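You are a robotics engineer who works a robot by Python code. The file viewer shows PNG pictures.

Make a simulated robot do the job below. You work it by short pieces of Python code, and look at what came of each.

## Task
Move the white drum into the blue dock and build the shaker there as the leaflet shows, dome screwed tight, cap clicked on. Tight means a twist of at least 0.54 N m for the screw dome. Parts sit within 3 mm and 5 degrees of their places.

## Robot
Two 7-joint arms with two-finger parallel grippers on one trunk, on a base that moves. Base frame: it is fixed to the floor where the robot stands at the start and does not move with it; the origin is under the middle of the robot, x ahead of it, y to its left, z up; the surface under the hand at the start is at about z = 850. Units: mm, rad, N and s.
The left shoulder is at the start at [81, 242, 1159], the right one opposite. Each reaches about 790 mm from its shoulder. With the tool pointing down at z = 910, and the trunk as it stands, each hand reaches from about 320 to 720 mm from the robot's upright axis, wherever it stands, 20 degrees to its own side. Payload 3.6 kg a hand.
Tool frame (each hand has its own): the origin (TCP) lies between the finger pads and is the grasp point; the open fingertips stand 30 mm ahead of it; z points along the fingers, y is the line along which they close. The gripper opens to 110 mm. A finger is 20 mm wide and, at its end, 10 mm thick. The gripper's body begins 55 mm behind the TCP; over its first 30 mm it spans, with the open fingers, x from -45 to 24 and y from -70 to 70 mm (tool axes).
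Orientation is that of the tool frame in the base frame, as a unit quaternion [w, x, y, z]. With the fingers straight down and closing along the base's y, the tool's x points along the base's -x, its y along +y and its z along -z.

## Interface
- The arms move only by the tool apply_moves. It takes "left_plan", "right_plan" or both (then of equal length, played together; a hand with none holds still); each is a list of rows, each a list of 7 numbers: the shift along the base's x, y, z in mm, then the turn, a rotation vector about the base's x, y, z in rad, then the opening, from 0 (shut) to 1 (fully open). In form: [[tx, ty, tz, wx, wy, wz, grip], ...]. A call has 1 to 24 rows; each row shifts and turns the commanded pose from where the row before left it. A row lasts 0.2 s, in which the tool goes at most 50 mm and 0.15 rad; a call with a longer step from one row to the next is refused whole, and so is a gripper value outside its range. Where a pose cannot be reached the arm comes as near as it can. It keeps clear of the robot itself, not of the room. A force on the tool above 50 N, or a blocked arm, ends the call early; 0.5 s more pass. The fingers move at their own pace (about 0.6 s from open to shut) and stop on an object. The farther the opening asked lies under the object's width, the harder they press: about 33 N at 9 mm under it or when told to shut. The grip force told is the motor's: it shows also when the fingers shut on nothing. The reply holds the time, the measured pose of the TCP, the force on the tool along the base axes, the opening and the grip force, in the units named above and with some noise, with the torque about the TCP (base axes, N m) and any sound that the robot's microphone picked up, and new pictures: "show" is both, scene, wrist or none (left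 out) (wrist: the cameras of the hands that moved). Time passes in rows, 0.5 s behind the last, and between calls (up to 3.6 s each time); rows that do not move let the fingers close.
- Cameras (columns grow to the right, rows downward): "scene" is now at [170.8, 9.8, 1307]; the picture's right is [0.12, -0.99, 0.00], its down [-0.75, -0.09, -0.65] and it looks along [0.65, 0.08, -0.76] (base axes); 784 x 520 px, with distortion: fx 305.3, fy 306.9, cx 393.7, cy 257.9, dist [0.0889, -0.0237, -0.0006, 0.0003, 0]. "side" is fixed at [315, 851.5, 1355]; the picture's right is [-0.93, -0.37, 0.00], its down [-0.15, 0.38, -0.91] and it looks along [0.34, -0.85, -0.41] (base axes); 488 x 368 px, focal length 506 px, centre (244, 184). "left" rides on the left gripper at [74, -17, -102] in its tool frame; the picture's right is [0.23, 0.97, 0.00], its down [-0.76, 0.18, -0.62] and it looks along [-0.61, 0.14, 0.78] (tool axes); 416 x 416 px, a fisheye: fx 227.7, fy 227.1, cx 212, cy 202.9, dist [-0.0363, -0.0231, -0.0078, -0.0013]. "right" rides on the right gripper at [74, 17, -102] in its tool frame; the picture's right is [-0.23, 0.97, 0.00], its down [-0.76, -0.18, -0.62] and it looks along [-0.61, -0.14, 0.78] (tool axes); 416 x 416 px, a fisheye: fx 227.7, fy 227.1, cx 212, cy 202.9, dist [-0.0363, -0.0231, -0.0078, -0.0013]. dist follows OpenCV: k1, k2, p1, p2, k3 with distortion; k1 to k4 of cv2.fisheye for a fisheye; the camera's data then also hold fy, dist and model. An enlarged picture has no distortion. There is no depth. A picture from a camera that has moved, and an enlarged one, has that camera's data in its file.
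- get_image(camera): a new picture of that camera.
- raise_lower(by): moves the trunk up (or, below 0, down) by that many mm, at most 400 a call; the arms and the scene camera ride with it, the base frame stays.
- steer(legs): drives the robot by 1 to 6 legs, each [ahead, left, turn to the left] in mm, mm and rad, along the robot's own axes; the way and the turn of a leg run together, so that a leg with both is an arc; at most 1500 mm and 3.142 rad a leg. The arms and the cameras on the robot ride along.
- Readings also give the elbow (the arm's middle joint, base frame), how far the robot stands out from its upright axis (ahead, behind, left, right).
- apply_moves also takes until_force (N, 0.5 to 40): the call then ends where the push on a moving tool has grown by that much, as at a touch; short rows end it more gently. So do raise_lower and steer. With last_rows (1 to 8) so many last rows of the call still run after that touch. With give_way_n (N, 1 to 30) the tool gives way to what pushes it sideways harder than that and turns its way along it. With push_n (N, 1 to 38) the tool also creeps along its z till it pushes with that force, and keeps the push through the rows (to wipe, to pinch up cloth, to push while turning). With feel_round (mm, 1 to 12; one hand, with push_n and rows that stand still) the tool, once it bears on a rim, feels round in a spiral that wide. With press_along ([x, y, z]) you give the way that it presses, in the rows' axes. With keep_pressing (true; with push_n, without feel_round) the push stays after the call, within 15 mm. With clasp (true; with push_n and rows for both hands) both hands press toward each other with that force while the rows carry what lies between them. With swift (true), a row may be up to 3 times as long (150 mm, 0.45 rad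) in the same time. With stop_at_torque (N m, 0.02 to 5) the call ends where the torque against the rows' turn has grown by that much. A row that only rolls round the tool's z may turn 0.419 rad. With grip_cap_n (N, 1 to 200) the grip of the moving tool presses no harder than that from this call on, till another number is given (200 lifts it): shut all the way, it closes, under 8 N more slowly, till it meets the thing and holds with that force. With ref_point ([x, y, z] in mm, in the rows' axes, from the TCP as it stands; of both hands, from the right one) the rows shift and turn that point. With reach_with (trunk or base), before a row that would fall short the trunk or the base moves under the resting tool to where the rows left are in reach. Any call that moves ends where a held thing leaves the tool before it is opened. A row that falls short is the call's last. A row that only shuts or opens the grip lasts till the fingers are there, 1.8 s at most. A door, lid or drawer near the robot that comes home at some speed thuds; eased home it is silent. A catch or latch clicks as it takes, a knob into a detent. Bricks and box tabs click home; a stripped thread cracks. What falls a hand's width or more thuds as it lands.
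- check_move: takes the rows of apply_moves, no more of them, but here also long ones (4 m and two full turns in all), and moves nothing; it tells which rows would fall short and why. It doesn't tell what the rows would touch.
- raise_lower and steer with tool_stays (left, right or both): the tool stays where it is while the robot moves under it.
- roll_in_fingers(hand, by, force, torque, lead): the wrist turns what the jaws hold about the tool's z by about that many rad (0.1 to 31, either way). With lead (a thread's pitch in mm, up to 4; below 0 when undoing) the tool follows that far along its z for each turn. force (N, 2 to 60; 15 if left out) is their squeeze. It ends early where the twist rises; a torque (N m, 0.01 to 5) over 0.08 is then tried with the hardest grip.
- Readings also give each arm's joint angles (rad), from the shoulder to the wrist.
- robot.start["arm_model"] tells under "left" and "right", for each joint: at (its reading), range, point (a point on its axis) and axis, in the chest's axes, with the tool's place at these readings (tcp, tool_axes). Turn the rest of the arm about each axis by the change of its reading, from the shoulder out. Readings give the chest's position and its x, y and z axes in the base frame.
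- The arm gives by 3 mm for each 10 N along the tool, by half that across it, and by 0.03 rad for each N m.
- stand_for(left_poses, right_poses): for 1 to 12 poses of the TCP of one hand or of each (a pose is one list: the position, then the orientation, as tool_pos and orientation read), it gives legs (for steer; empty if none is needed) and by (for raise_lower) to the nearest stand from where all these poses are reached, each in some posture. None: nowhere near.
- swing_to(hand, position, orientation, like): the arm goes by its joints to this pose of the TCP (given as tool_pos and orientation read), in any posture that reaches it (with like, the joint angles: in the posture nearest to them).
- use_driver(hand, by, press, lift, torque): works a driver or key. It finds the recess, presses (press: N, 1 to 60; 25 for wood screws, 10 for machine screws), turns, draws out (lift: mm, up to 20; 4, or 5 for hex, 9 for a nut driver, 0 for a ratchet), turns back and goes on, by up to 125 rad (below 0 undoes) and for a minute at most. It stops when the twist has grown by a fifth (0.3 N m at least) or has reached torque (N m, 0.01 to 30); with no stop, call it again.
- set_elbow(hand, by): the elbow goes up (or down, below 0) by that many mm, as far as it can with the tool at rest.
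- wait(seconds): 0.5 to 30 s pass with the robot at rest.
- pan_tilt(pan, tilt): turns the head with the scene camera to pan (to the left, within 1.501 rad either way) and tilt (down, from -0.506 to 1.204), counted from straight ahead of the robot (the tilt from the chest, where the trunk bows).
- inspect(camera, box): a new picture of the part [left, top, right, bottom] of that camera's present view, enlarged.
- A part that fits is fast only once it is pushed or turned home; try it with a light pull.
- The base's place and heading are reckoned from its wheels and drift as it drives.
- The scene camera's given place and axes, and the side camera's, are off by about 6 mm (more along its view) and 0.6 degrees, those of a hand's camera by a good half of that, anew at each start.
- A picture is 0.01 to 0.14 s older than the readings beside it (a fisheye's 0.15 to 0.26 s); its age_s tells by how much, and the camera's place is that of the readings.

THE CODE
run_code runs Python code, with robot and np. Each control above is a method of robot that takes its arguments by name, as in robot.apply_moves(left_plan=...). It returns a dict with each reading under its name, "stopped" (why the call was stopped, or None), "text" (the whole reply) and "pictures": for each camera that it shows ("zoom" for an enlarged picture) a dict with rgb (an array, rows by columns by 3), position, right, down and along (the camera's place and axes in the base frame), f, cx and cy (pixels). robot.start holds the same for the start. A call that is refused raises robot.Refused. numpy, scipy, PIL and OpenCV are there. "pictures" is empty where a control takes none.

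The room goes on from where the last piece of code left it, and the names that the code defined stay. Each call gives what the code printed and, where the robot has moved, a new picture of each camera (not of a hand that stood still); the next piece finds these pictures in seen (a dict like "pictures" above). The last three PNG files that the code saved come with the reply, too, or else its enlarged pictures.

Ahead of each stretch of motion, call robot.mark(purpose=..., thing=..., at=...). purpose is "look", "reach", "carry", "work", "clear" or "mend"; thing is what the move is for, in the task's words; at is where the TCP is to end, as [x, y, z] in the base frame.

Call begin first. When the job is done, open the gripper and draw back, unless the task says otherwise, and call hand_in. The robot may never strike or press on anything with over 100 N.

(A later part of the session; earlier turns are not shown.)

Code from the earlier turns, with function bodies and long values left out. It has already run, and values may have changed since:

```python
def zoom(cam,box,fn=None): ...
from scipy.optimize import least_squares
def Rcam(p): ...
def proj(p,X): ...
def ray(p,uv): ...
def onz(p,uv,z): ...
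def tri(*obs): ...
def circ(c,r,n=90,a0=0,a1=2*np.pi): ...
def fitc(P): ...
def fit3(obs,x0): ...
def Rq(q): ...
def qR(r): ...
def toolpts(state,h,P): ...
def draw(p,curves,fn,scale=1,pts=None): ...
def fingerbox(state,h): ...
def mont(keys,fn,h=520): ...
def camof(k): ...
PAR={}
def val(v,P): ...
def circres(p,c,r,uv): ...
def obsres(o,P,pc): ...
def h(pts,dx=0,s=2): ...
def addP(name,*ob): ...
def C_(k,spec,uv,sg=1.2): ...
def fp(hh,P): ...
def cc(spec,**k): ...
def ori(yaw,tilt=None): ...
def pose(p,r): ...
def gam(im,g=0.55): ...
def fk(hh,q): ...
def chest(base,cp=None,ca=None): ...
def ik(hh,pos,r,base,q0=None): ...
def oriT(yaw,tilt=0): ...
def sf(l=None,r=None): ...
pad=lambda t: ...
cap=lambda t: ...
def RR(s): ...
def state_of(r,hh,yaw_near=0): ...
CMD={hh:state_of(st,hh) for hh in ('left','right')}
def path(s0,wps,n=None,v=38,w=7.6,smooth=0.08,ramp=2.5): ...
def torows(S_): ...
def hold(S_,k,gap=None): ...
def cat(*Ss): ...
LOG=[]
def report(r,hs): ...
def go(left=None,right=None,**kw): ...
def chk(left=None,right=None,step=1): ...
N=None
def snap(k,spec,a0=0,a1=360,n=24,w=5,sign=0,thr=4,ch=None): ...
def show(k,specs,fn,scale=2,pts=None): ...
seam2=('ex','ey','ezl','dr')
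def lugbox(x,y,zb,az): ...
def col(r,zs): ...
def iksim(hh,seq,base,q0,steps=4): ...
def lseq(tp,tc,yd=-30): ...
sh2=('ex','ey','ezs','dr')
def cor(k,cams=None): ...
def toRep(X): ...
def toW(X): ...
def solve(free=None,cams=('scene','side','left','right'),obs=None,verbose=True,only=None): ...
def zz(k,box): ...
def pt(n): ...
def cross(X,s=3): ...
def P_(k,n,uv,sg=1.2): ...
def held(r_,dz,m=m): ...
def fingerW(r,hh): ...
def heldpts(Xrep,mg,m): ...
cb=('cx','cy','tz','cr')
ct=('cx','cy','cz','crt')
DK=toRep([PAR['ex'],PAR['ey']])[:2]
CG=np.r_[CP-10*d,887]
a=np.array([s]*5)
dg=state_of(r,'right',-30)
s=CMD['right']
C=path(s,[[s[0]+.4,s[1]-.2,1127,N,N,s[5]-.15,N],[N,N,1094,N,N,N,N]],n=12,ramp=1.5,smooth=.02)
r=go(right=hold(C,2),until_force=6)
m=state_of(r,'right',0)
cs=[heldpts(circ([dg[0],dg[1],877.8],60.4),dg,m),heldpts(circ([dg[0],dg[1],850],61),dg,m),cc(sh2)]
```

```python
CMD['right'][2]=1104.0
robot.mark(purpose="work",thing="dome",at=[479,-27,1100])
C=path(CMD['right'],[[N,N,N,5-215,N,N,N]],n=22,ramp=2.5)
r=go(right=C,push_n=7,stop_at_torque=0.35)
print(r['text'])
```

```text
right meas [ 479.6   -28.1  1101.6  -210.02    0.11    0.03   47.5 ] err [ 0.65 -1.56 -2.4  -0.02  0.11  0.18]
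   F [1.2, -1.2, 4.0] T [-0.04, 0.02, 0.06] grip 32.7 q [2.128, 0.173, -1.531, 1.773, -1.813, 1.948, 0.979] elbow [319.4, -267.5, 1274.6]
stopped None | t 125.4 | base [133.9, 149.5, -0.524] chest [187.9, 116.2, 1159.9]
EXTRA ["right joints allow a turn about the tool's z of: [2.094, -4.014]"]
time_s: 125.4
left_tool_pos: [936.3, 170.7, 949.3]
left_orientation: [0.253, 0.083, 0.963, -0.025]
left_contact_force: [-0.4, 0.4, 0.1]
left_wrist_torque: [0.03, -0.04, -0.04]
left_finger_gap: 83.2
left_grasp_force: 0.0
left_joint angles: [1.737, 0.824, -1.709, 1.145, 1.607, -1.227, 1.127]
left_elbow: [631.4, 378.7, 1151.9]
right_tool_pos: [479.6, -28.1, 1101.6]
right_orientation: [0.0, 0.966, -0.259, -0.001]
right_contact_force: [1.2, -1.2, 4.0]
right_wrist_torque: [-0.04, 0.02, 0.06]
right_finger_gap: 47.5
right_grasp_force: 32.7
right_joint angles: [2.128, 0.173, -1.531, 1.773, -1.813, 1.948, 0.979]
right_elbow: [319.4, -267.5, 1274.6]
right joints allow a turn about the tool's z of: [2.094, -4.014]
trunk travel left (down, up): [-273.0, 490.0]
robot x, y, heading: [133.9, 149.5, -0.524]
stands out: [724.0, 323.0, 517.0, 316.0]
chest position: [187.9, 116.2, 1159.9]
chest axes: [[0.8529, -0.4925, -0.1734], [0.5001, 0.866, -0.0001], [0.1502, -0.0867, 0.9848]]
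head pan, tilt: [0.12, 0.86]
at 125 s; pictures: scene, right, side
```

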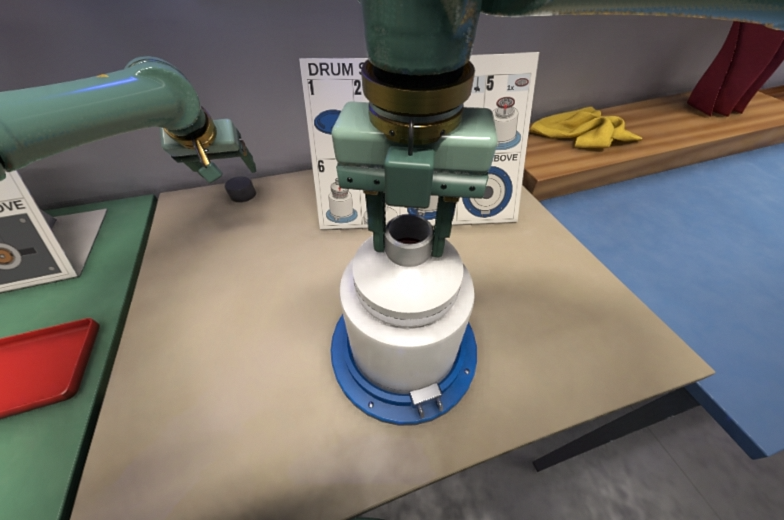

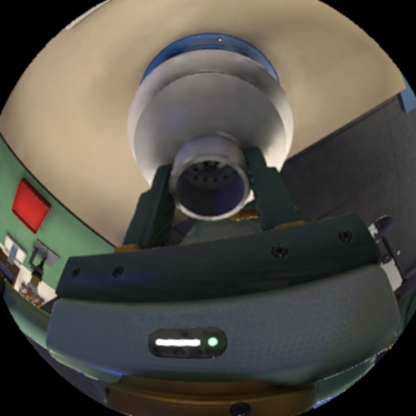

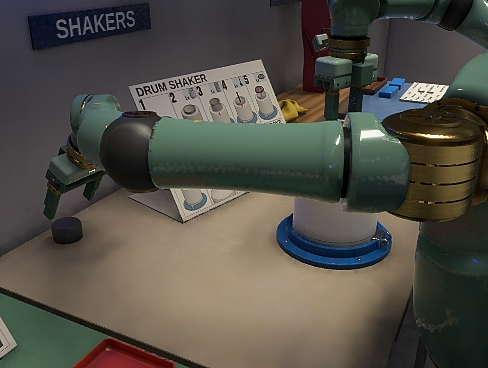

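```python
C=path(CMD['right'],[[N,N,N,-210-108,N,N,N]],n=24,ramp=1.5)
r=go(right=C,push_n=7,stop_at_torque=0.5)
```

```text
right meas [ 478.9   -27.2  1100.2  -317.69    0.15    0.07   47.5 ] err [-0.05 -0.66 -3.8   0.31  0.15  0.22]
   F [1.3, -0.5, 3.9] T [0.03, 0.1, 0.09] grip 32.6 q [2.016, 0.166, -1.417, 1.78, -1.984, 2.103, 2.817] elbow [331.6, -270.0, 1244.9]
stopped None | t 130.5 | base [133.9, 149.5, -0.524] chest [188.1, 116.2, 1159.9]
EXTRA ["right joints allow a turn about the tool's z of: [0.175, -5.76]"]
at 131 s; pictures: scene, right, side
```

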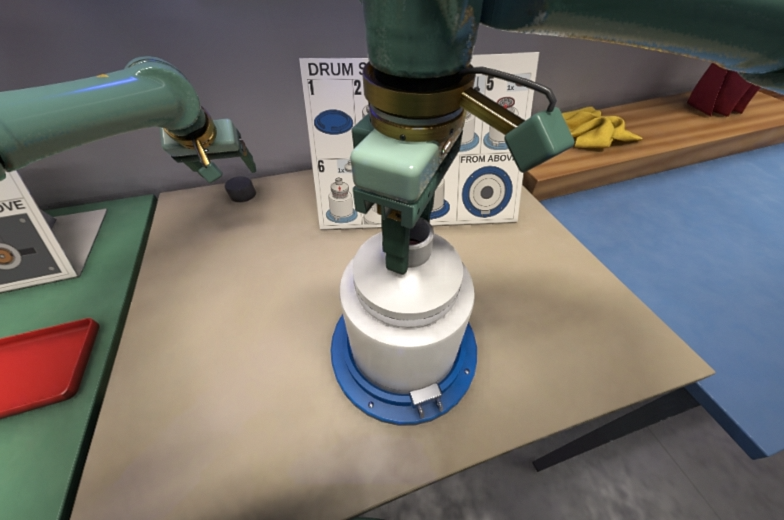

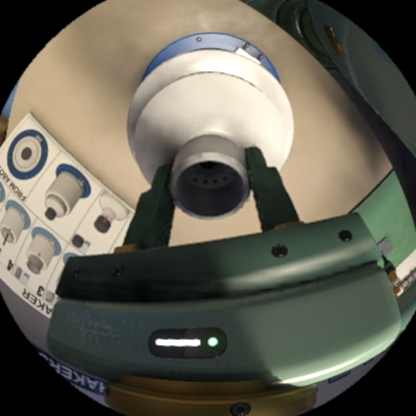

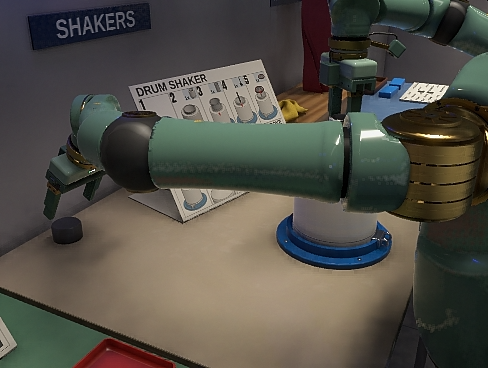

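```python
CMD['right'][2]=1099.0
s=CMD['right'].copy(); a=np.array([s]*3); a[1:,2]+=[.8,1.4]; a[1:,6]=[54,62]
a=hold(a,1)
b=path(a[-1],[[N,N,N,-318+235,N,N,N]],n=14,ramp=2.5)
print(np.radians(np.abs(np.diff(b[:,3])).max()))
c=np.array([b[-1]]*5); c[1:,6]=[62,48,30,30]
r=go(right=cat(a,b,c))
```

```text
0.3566543128832203
right meas [ 479.3   -25.4  1099.8   -83.03    0.24   -0.1    47.  ] err [ 0.35  1.14 -0.6  -0.03  0.24  0.05]
   F [-2.8, 0.8, 0.9] T [-0.02, 0.02, 0.01] grip 32.1 q [2.222, 0.168, -1.635, 1.775, -1.674, 1.815, -1.211] elbow [311.8, -262.8, 1298.7]
stopped None | t 135.9 | base [133.9, 149.5, -0.524] chest [187.6, 116.3, 1159.9]
EXTRA ["right joints allow a turn about the tool's z of: [4.712, -1.745]"]
at 136 s; pictures: scene, right, side
```

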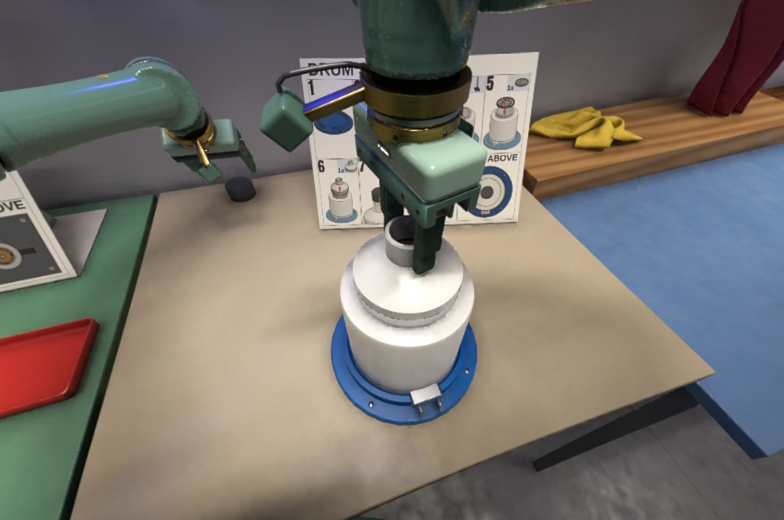

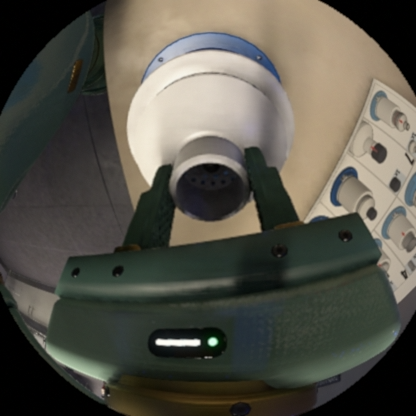

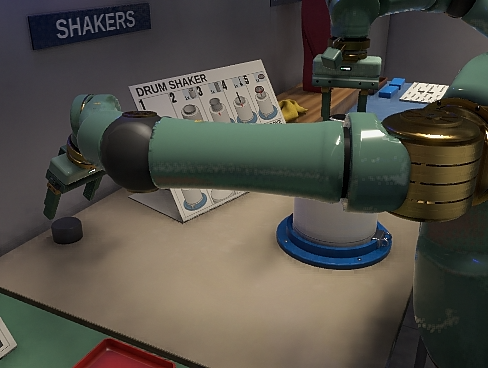

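```python
C=path(CMD['right'],[[N,N,N,-83-115,N,N,N]],n=24,ramp=1.5)
r=go(right=C,push_n=7,stop_at_torque=0.45)
```

```text
right meas [ 478.8   -26.4  1099.1  -197.61    0.02   -0.11   47.  ] err [-0.15  0.14 -1.3   0.39  0.02  0.04]
   F [3.4, -2.7, 7.8] T [-0.07, 0.08, 0.06] grip 32.0 q [2.164, 0.176, -1.58, 1.78, -1.752, 1.876, 0.784] elbow [317.6, -269.3, 1283.4]
stopped None | t 141.0 | base [133.9, 149.5, -0.524] chest [187.9, 116.2, 1160.0]
EXTRA ["right joints allow a turn about the tool's z of: [2.269, -3.665]"]
at 141 s; pictures: scene, right, side
```

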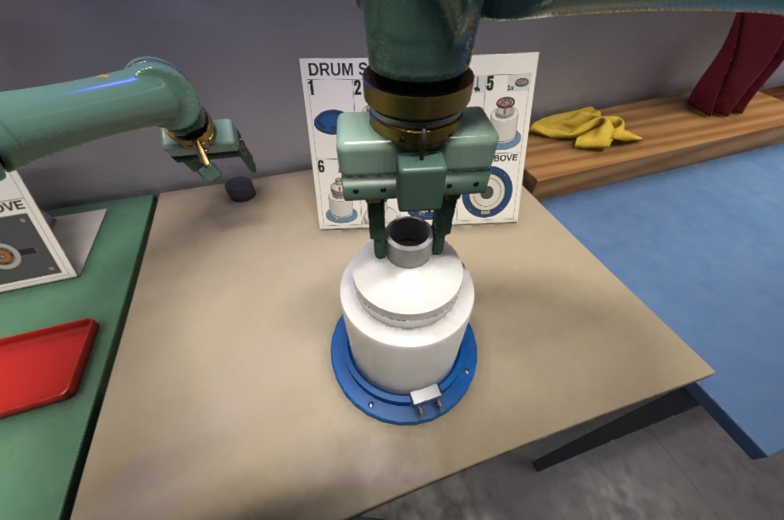

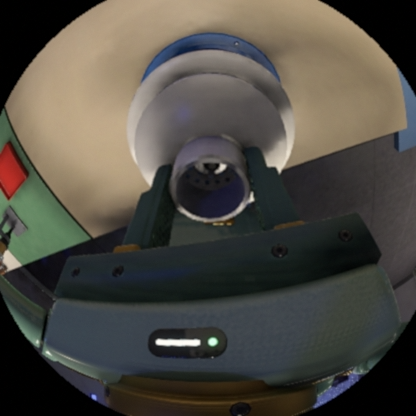

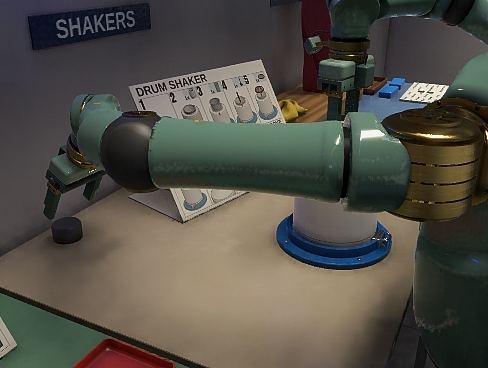

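```python
def domeh(k):
    PAR.update(ux=PAR['ex'],uy=PAR['ey'],uz=1044.); spec=('ux','uy','uz','mr')
    best=None
    for w in (9,4):
        uv=snap(k,spec,95,215,20,w=w,sign=-1,thr=2)
        zs=[least_squares(lambda z:circres(cor(k),[PAR['ex'],PAR['ey'],z[0]],PAR['mr'],u[None]),[1044.]).x[0] for u in uv]
        PAR['uz']=float(np.median(zs))
    return PAR['uz'],len(zs),np.std(zs)
zz('sc_m4',[335,200,485,355]); print(domeh('sc_m3'),domeh('sc_m4'))
show('sc_m4',[('ux','uy','uz','mr'),sh2],'a.png',1.5)
```

```text
(1047.164232448539, 19, np.float64(0.11627672133423661)) (1040.9388604909711, 20, np.float64(0.9259304900832335))
at 141 s; pictures: a.png
```

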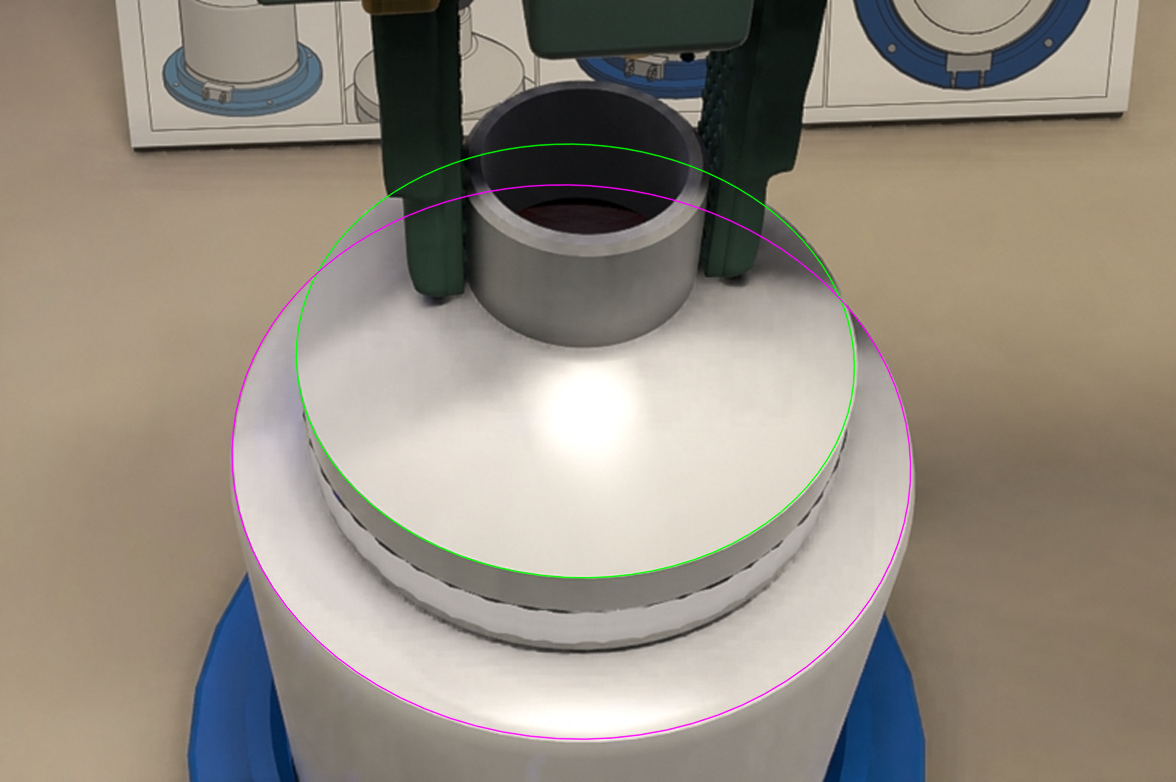

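```python
C=path(CMD['right'],[[N,N,N,-198-115,N,N,N]],n=24,ramp=1.5)
r=go(right=C,push_n=7,stop_at_torque=0.45)
```

```text
right meas [ 479.3   -25.1  1097.5  -312.72    0.26    0.01   46.3 ] err [ 0.35  1.44 -2.9   0.28  0.26  0.16]
   F [0.6, -1.8, 6.3] T [0.05, -0.01, 0.11] grip 29.3 q [2.065, 0.173, -1.48, 1.785, -1.897, 2.007, 2.768] elbow [327.5, -271.7, 1258.2]
stopped None | t 146.2 | base [133.9, 149.5, -0.524] chest [187.9, 116.4, 1159.9]
EXTRA ["right joints allow a turn about the tool's z of: [0.698, -5.76]"]
at 146 s; pictures: scene, right, side
```

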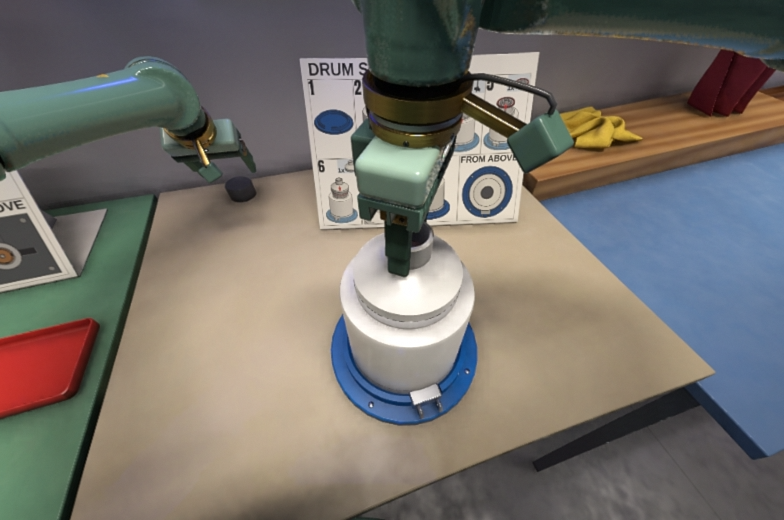

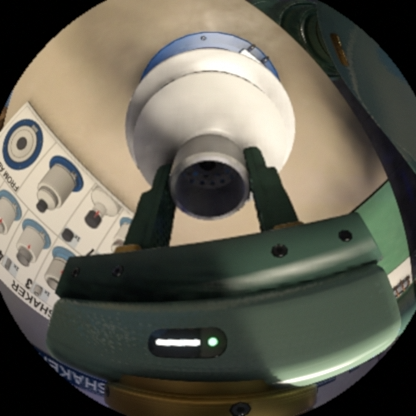

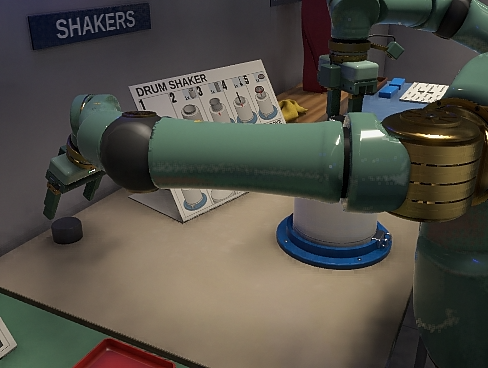

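```python
zz('sc_m5',[335,200,485,355]); zz('R_m5',[115,30,305,230]); zz('sc_k5',[325,300,485,430])
PAR['uz']=1040
show('sc_m5',[('ux','uy','uz','mr'),sh2],'a.png',1.5)
m=state_of(r,'right',-310)
cs=[heldpts(circ([dg[0],dg[1],877.8],60.4),dg,m),heldpts(circ([dg[0],dg[1],903.3],24),dg,m),cc(sh2)]
draw(cor('R_m5'),cs,'b.png',2.5); draw(cor('sc_k5'),[cc(seam2),lugbox(481.8,-25.6,860.4,175.3)],'c.png',1.5)
```

```text
at 146 s; pictures: a.png, b.png, c.png
```

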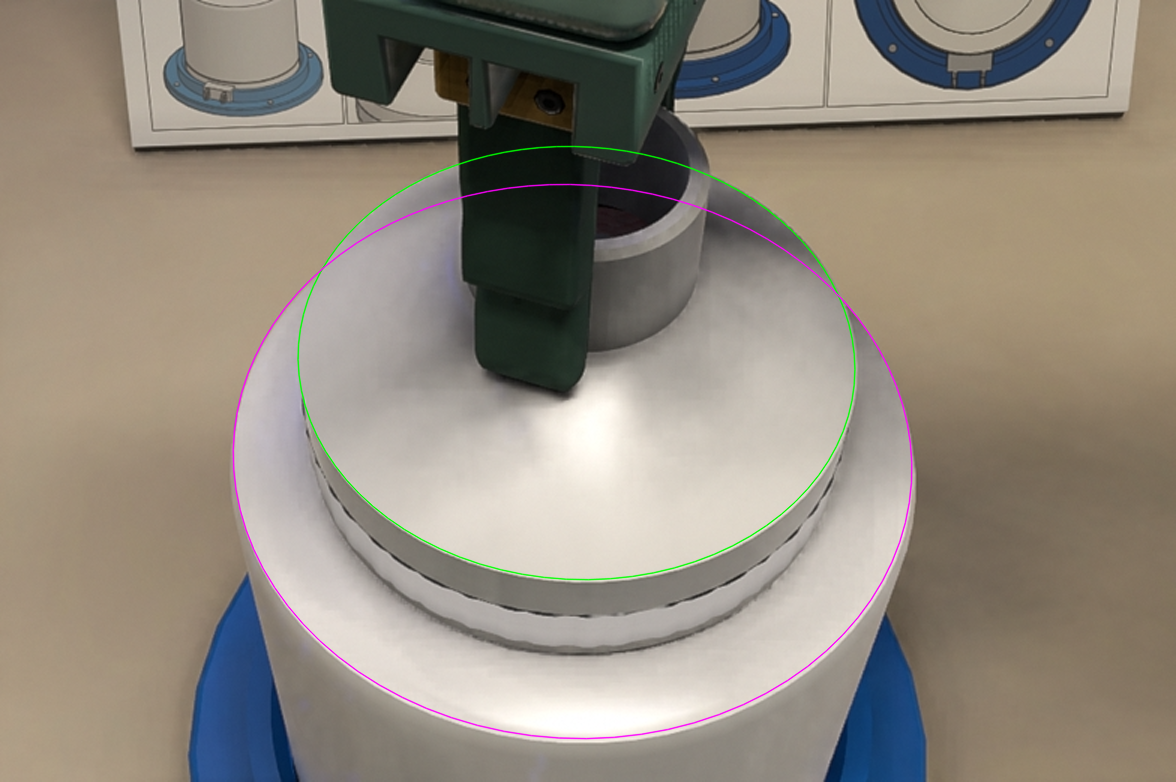

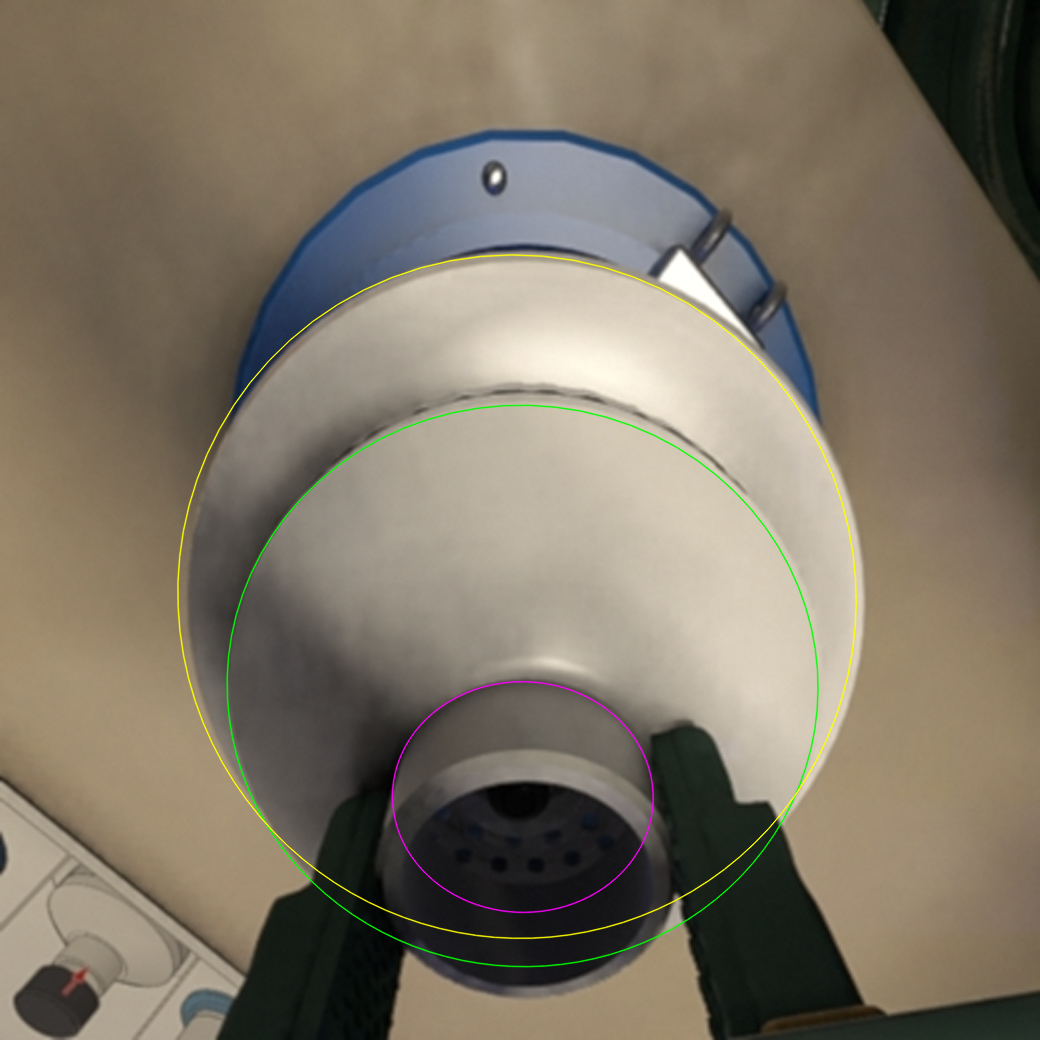

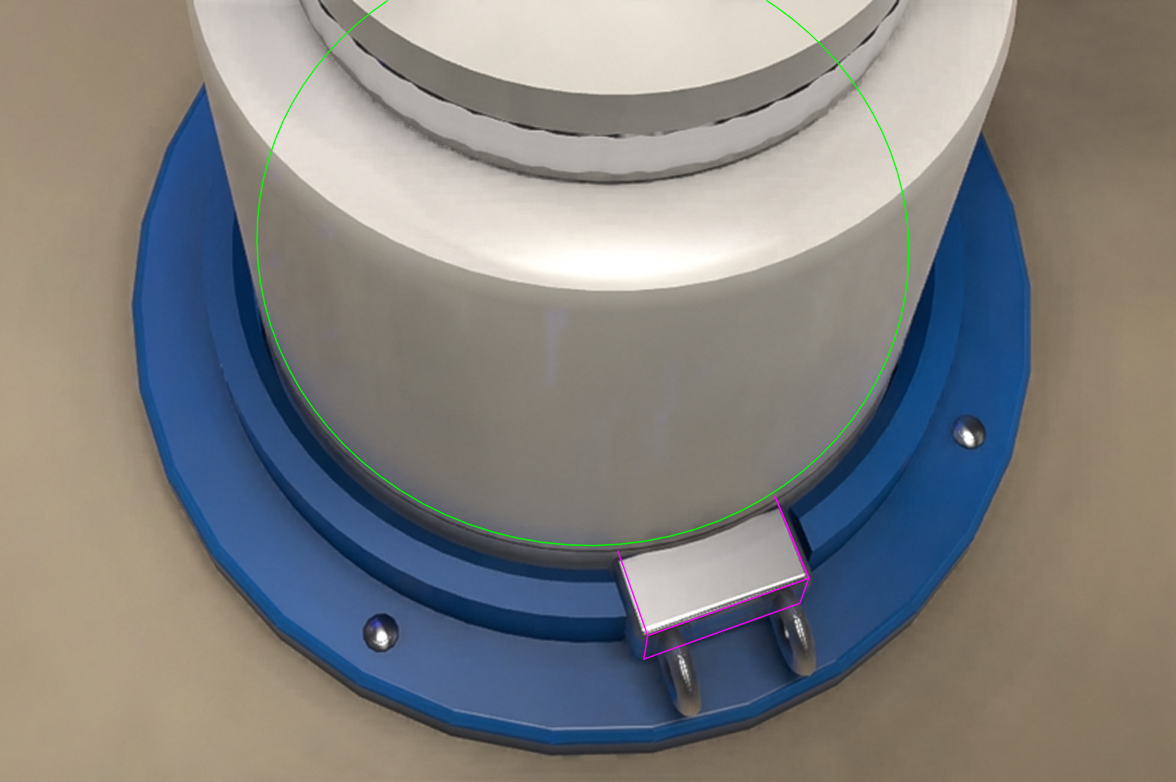

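```python
CMD['right'][2]=1096.0
s=CMD['right'].copy(); a=np.array([s]*3); a[1:,2]+=[1,1.8]; a[1:,6]=[54,62]; a[1:,1]-=[.4,.8]; a[1:,0]-=[.3,.6]
a=hold(a,1)
b=path(a[-1],[[N,N,N,-313+190,N,N,N]],n=12,ramp=2.5)
c=np.array([b[-1]]*5); c[1:,6]=[62,48,0,0]
r=go(right=cat(a,b,c))
C=path(CMD['right'],[[N,N,N,-123-80,N,N,N]],n=24,ramp=1.5)
r=go(right=C,push_n=7,stop_at_torque=0.5)
```

```text
right meas [ 478.2   -27.2  1096.7  -123.03    0.26   -0.01   47.6 ] err [-0.15  0.14 -1.1  -0.03  0.26  0.14]
   F [-1.8, 0.1, 3.1] T [0.01, 0.02, -0.05] grip 33.8 q [2.217, 0.173, -1.637, 1.784, -1.679, 1.81, -0.51] elbow [312.5, -261.2, 1296.8]
stopped None | t 151.2 | base [133.9, 149.5, -0.524] chest [187.6, 116.4, 1160.0]
EXTRA ["right joints allow a turn about the tool's z of: [4.014, -2.443]"]
right meas [ 479.6   -26.6  1097.3  -124.87    0.15    0.05   47.4 ] err [ 1.25  0.74 -0.5  78.13  0.15  0.2 ]
   F [-0.2, 2.2, 1.2] T [-0.07, 0.02, -0.22] grip 32.3 q [2.215, 0.173, -1.635, 1.784, -1.681, 1.81, -0.475] elbow [314.4, -265.2, 1294.6]
stopped stopped in row 3 (right hand): the torque grew by the amount asked; the commanded pose is now the measured one | t 152.3 | base [133.9, 149.5, -0.524] chest [187.8, 116.5, 1159.9]
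EXTRA ["right joints allow a turn about the tool's z of: [3.491, -2.443]", 'stopped in row 3 (right hand): the torque grew by the amount asked; the commanded pose is now the measured one']
at 152 s; pictures: scene, right, side
```

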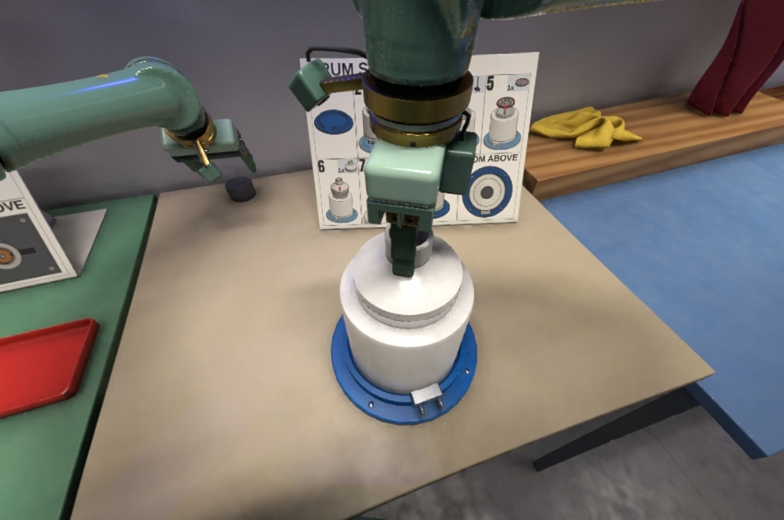

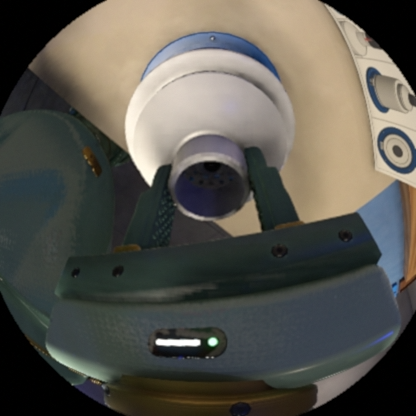

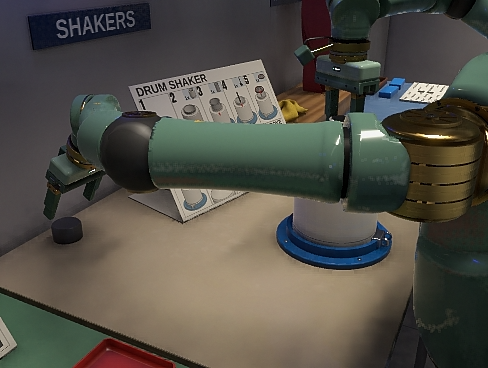

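```python
CMD['right']=state_of(r,'right',-125); CMD['right'][6]=0
tot=0
for i in range(6):
    tz=r['right_wrist_torque'][2]
    if tz>=0.68: break
    step=2.2 if tz<0.1 else (1.4 if tz<0.45 else 0.8)
    C=hold(path(CMD['right'],[[N,N,N,CMD['right'][3]-step,N,N,N]],n=3,ramp=1),3)
    r=go(right=C); tot+=step
    if r['stopped'] or 'sound' in r['text']: break
print(tot)
```

```text
right meas [ 480.1   -27.6  1098.   -126.      0.15    0.05   47.4 ] err [ 0.5  -1.    0.7   1.07 -0.    0.  ]
   F [2.5, -0.9, 2.2] T [-0.03, -0.07, 0.24] grip 32.5 q [2.215, 0.171, -1.635, 1.782, -1.681, 1.81, -0.452] elbow [314.0, -261.0, 1294.4]
stopped None | t 153.5 | base [133.9, 149.4, -0.524] chest [188.1, 116.1, 1159.9]
EXTRA ["right joints allow a turn about the tool's z of: [3.491, -2.443]"]
right meas [ 478.4   -28.7  1097.   -127.28   -0.      0.     47.4 ] err [-1.2  -2.1  -0.3   1.19 -0.15 -0.05]
   F [1.0, -1.7, 2.8] T [-0.04, 0.0, 0.44] grip 32.2 q [2.215, 0.173, -1.635, 1.784, -1.682, 1.81, -0.433] elbow [311.6, -264.9, 1294.2]
stopped None | t 154.8 | base [133.9, 149.5, -0.524] chest [188.1, 116.0, 1159.9]
EXTRA ["right joints allow a turn about the tool's z of: [3.491, -2.443]"]
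right meas [ 478.4   -28.7  1097.   -128.92    0.15    0.05   47.3 ] err [-1.2  -2.1  -0.3   0.95 -0.    0.01]
   F [0.7, -2.8, -2.2] T [-0.01, -0.01, 0.3] grip 32.4 q [2.213, 0.173, -1.635, 1.784, -1.682, 1.812, -0.405] elbow [313.0, -266.7, 1294.6]
stopped None | t 156.1 | base [133.9, 149.5, -0.524] chest [188.1, 115.9, 1159.9]
EXTRA ["right joints allow a turn about the tool's z of: [3.84, -2.618]"]
right meas [ 478.7   -28.4  1097.   -130.2     0.26    0.01   47.1 ] err [-0.9  -1.8  -0.3   1.07  0.1  -0.04]
   F [0.5, -0.5, -1.0] T [-0.03, 0.0, 0.3] grip 31.9 q [2.213, 0.173, -1.634, 1.784, -1.682, 1.812, -0.382] elbow [313.0, -266.7, 1294.6]
stopped None | t 157.4 | base [133.9, 149.5, -0.524] chest [188.3, 116.1, 1159.9]
EXTRA ["right joints allow a turn about the tool's z of: [3.84, -2.618]"]
right meas [ 479.3   -26.7  1096.   -131.84    0.26    0.01   46.7 ] err [-0.3  -0.1  -1.3   0.83  0.1  -0.04]
   F [2.2, -0.6, 2.0] T [-0.01, -0.03, 0.22] grip 31.2 q [2.213, 0.171, -1.634, 1.782, -1.684, 1.813, -0.354] elbow [313.0, -266.7, 1294.6]
stopped None | t 158.7 | base [133.9, 149.5, -0.524] chest [188.2, 116.2, 1159.9]
EXTRA ["right joints allow a turn about the tool's z of: [3.84, -2.618]"]
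right meas [ 479.2   -26.7  1096.   -133.84    0.11   -0.04   46.5 ] err [-0.4  -0.1  -1.3   0.23 -0.05 -0.09]
   F [2.4, 0.5, 1.6] T [-0.04, -0.07, 0.05] grip 30.2 q [2.211, 0.173, -1.634, 1.782, -1.686, 1.813, -0.323] elbow [313.7, -262.6, 1294.4]
stopped None | t 160.0 | base [133.9, 149.5, -0.524] chest [188.2, 116.5, 1159.9]
EXTRA ["right joints allow a turn about the tool's z of: [3.316, -2.618]"]
9.200000000000001
at 160 s; pictures: scene, right, side
```

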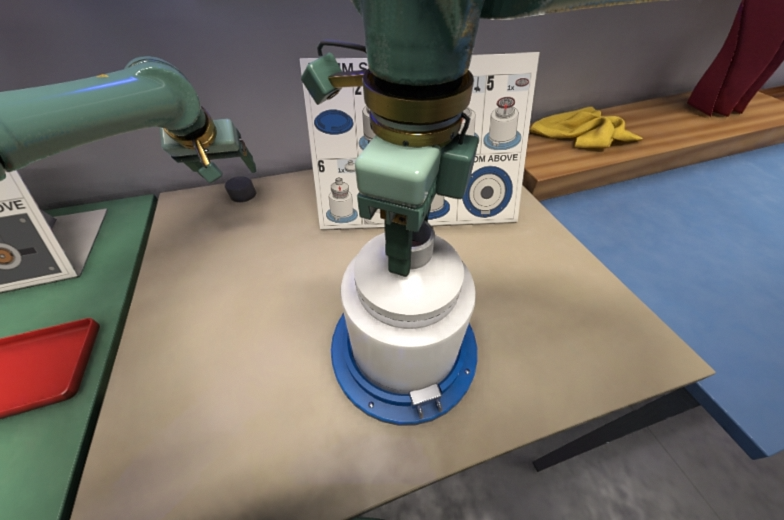

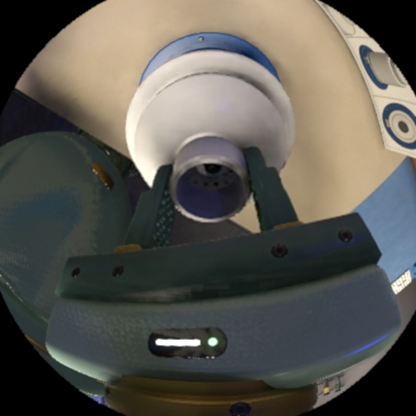

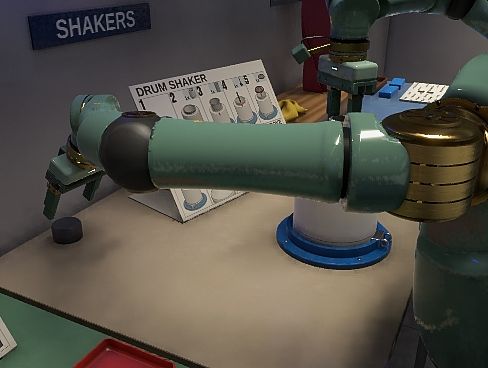

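```python
tot=0
for i in range(6):
    tz=r['right_wrist_torque'][2]
    if tz>=0.66: break
    step=3.0 if tz<0.15 else (1.6 if tz<0.45 else 0.9)
    C=hold(path(CMD['right'],[[N,N,N,CMD['right'][3]-step,N,N,N]],n=3,ramp=1),2)
    r=robot.apply_moves(right_plan=torows(C)); LOG.append(r); CMD['right']=C[-1].copy(); tot+=step
    m=state_of(r,'right',-135)
    print(round(tot,1),'yaw',round(m[3],2),'gap',m[6],'grip',r['right_grasp_force'],'T',r['right_wrist_torque'],'F',r['right_contact_force'],r['stopped'],[l for l in r['text'].split('\n') if 'sound' in l or 'heard' in l])
    if r['stopped'] or 'sound' in r['text']: break
    if i>0 and tz>0.4 and r['right_wrist_torque'][2]<tz-0.03: break
```

```text
3.0 yaw -136.31 gap 46.0 grip 28.4 T [-0.01, 0.01, 0.34] F [1.5, -1.7, 2.2] None []
4.6 yaw -137.29 gap 46.0 grip 28.3 T [0.01, 0.03, 0.62] F [2.3, -1.5, 2.2] None []
5.5 yaw -138.06 gap 46.0 grip 29.0 T [0.01, -0.03, 0.74] F [3.8, -2.1, 0.1] None []
at 163 s; pictures: scene, right, side
```

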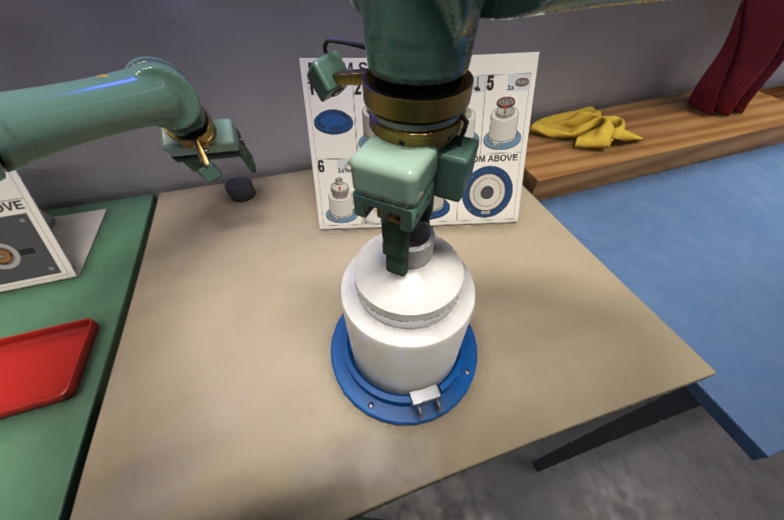

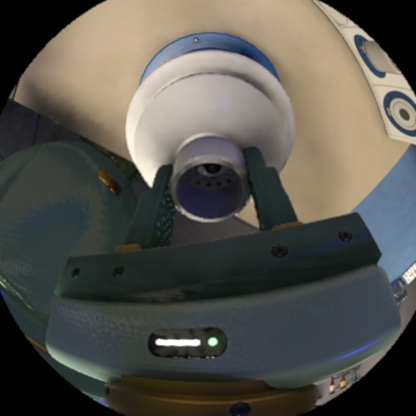

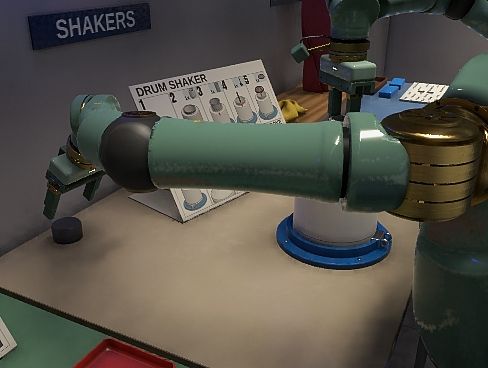

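```python
zz('L_c2',[120,60,330,250]); zz('sc_c2',[180,140,275,215]); zz('sd_c2',[35,160,115,255])
for k,fn,s_ in (('L_c2','a.png',2.2),('sc_c2','b.png',1.3),('sd_c2','c.png',2)):
    q=cor(k); q['rgb']=gam(q['rgb'],.6); draw(q,[cc(cb),cc(ct)]+fingerW(r,'left'),fn,s_)
print(state_of(r,'left',-10),CMD['left'])
g=path(CMD['left'],[[*CG,N,N,N,N]],n=6)
C=path(g[-1],[[N,N,950,N,N,N,N],[700,110,1135,-45,N,N,N],[*DK,1140,-75,N,N,N],[*DK,1095,N,N,N,N]],smooth=.03)
chk(left=cat(g,C)[:-12])
s=CMD['right'].copy(); a=np.array([s]*4); a[1:,6]=[56,70,70]
b=path(a[-1],[[N,N,1160,N,N,N,N],[420,-290,1130,-100,N,N,N]],n=13,smooth=.06)
chk(left=cat(hold(g[:1],16),g,C),right=cat(a,b))
```

```text
[936.8  170.6  948.9   -9.77  29.43  -0.28  83.2 ] [935.22 169.2  950.   -10.    30.     0.    84.  ]
every row is in reach
every row is in reach
at 163 s; pictures: scene, side, a.png, b.png, c.png
```

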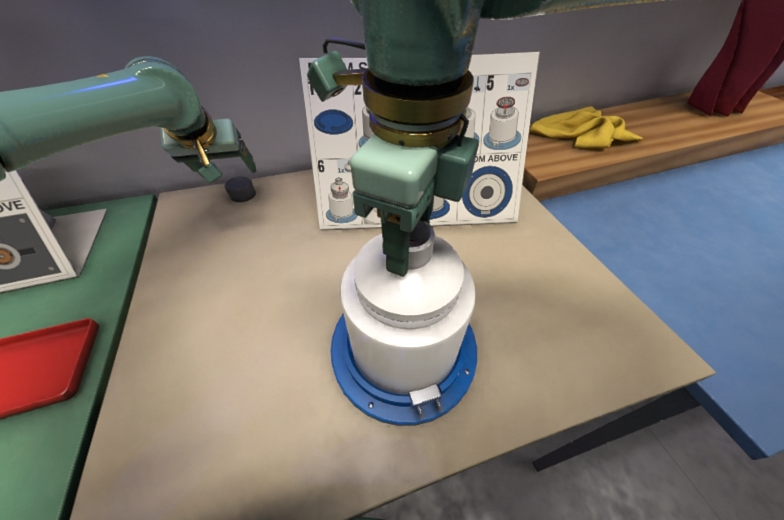

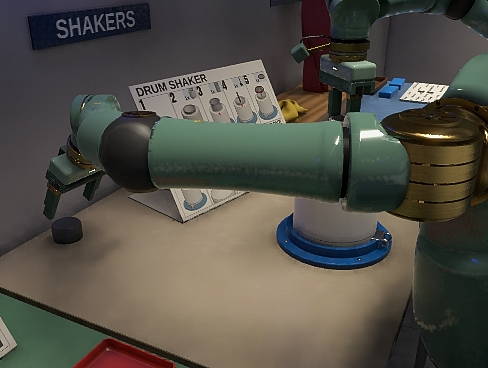

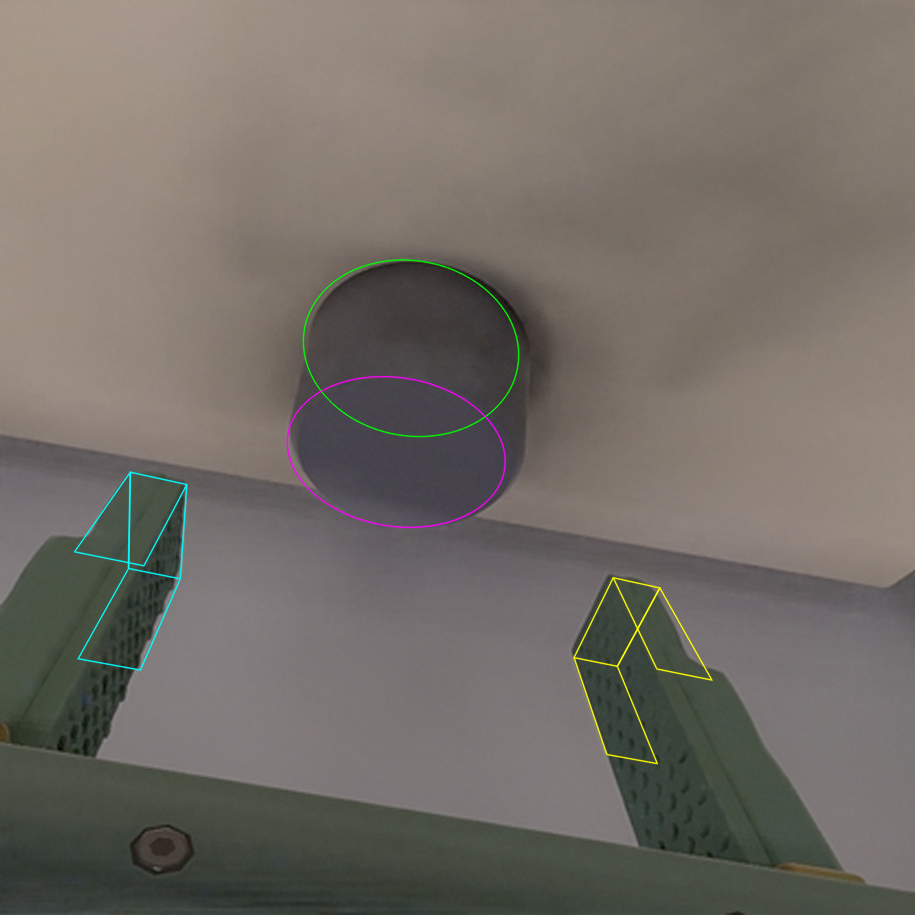

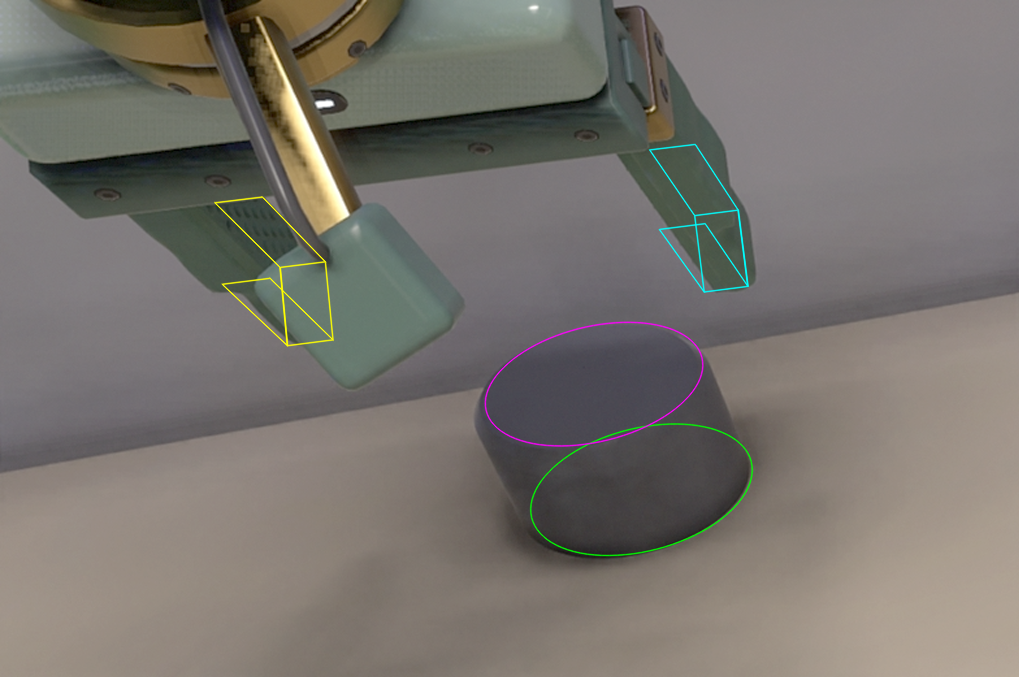

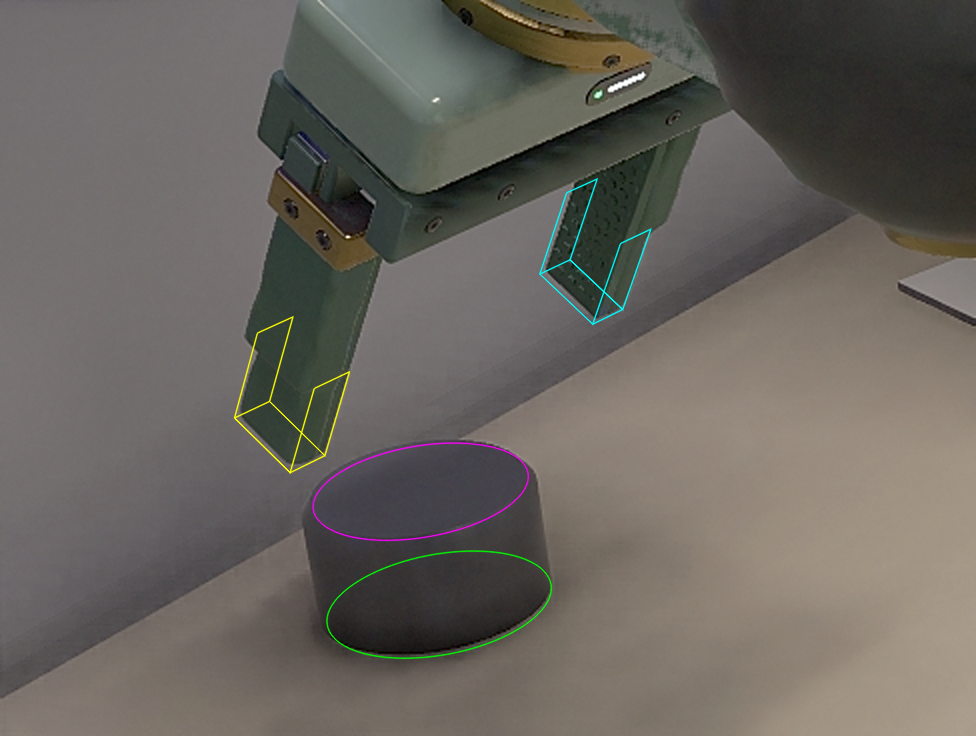

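```python
robot.mark(purpose="clear",thing="dome (right hand); the left reaches for the cap",at=[420,-290,1130])
g=path(CMD['left'],[[CG[0]-1,CG[1]+.6,CG[2],N,30.4,N,N]],n=8)
r=go(left=cat(hold(g[:1],7),g),right=hold(cat(a,b),1))
zz('L_c3',[120,70,320,250]); zz('sd_c3',[35,180,115,255]); zz('sc_m6',[335,200,485,355])
for k,fn,s_ in (('L_c3','a.png',2.2),('sd_c3','b.png',2)):
    q=cor(k); q['rgb']=gam(q['rgb'],.6); draw(q,[cc(cb),cc(ct)]+fingerW(r,'left'),fn,s_)
PAR.update(ux=PAR['ex'],uy=PAR['ey'],uz=1039.5,utz=1039.5+52.9,unz=1039.5+25.5)
us=('ux','uy','uz','mr'); ui=('ux','uy','utz','mri'); un=('ux','uy','unz','mnr')
show('sc_m6',[us,ui,un,sh2],'c.png',1.5)
```

```text
left meas [958.7  167.5  884.1   -9.63  29.8   -0.41  83.2 ] err [ 2.81  1.52 -2.9   0.37 -0.6  -0.41]
   F [0.0, 0.2, -0.5] T [0.01, 0.0, 0.0] grip 0.0 q [1.595, 0.712, -1.681, 0.906, 1.566, -1.058, 0.979] elbow [633.4, 349.4, 1114.7]
right meas [ 419.5  -290.7  1128.9   -99.82    0.01   -0.16   70.  ] err [-0.5  -0.7  -1.1   0.18 -0.14 -0.21]
   F [-0.3, 0.3, 0.4] T [-0.02, 0.01, -0.04] grip 0.1 q [2.396, 0.82, -1.904, 1.81, -1.773, 1.998, -1.656] elbow [142.8, -378.8, 1290.5]
stopped None | t 168.3 | base [133.9, 149.5, -0.524] chest [189.4, 116.4, 1159.7]
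EXTRA ["left joints allow a turn about the tool's z of: [3.84, -1.92]", "right joints allow a turn about the tool's z of: [5.061, -1.222]"]
at 168 s; pictures: scene, right, left, side, a.png, b.png, c.png
```

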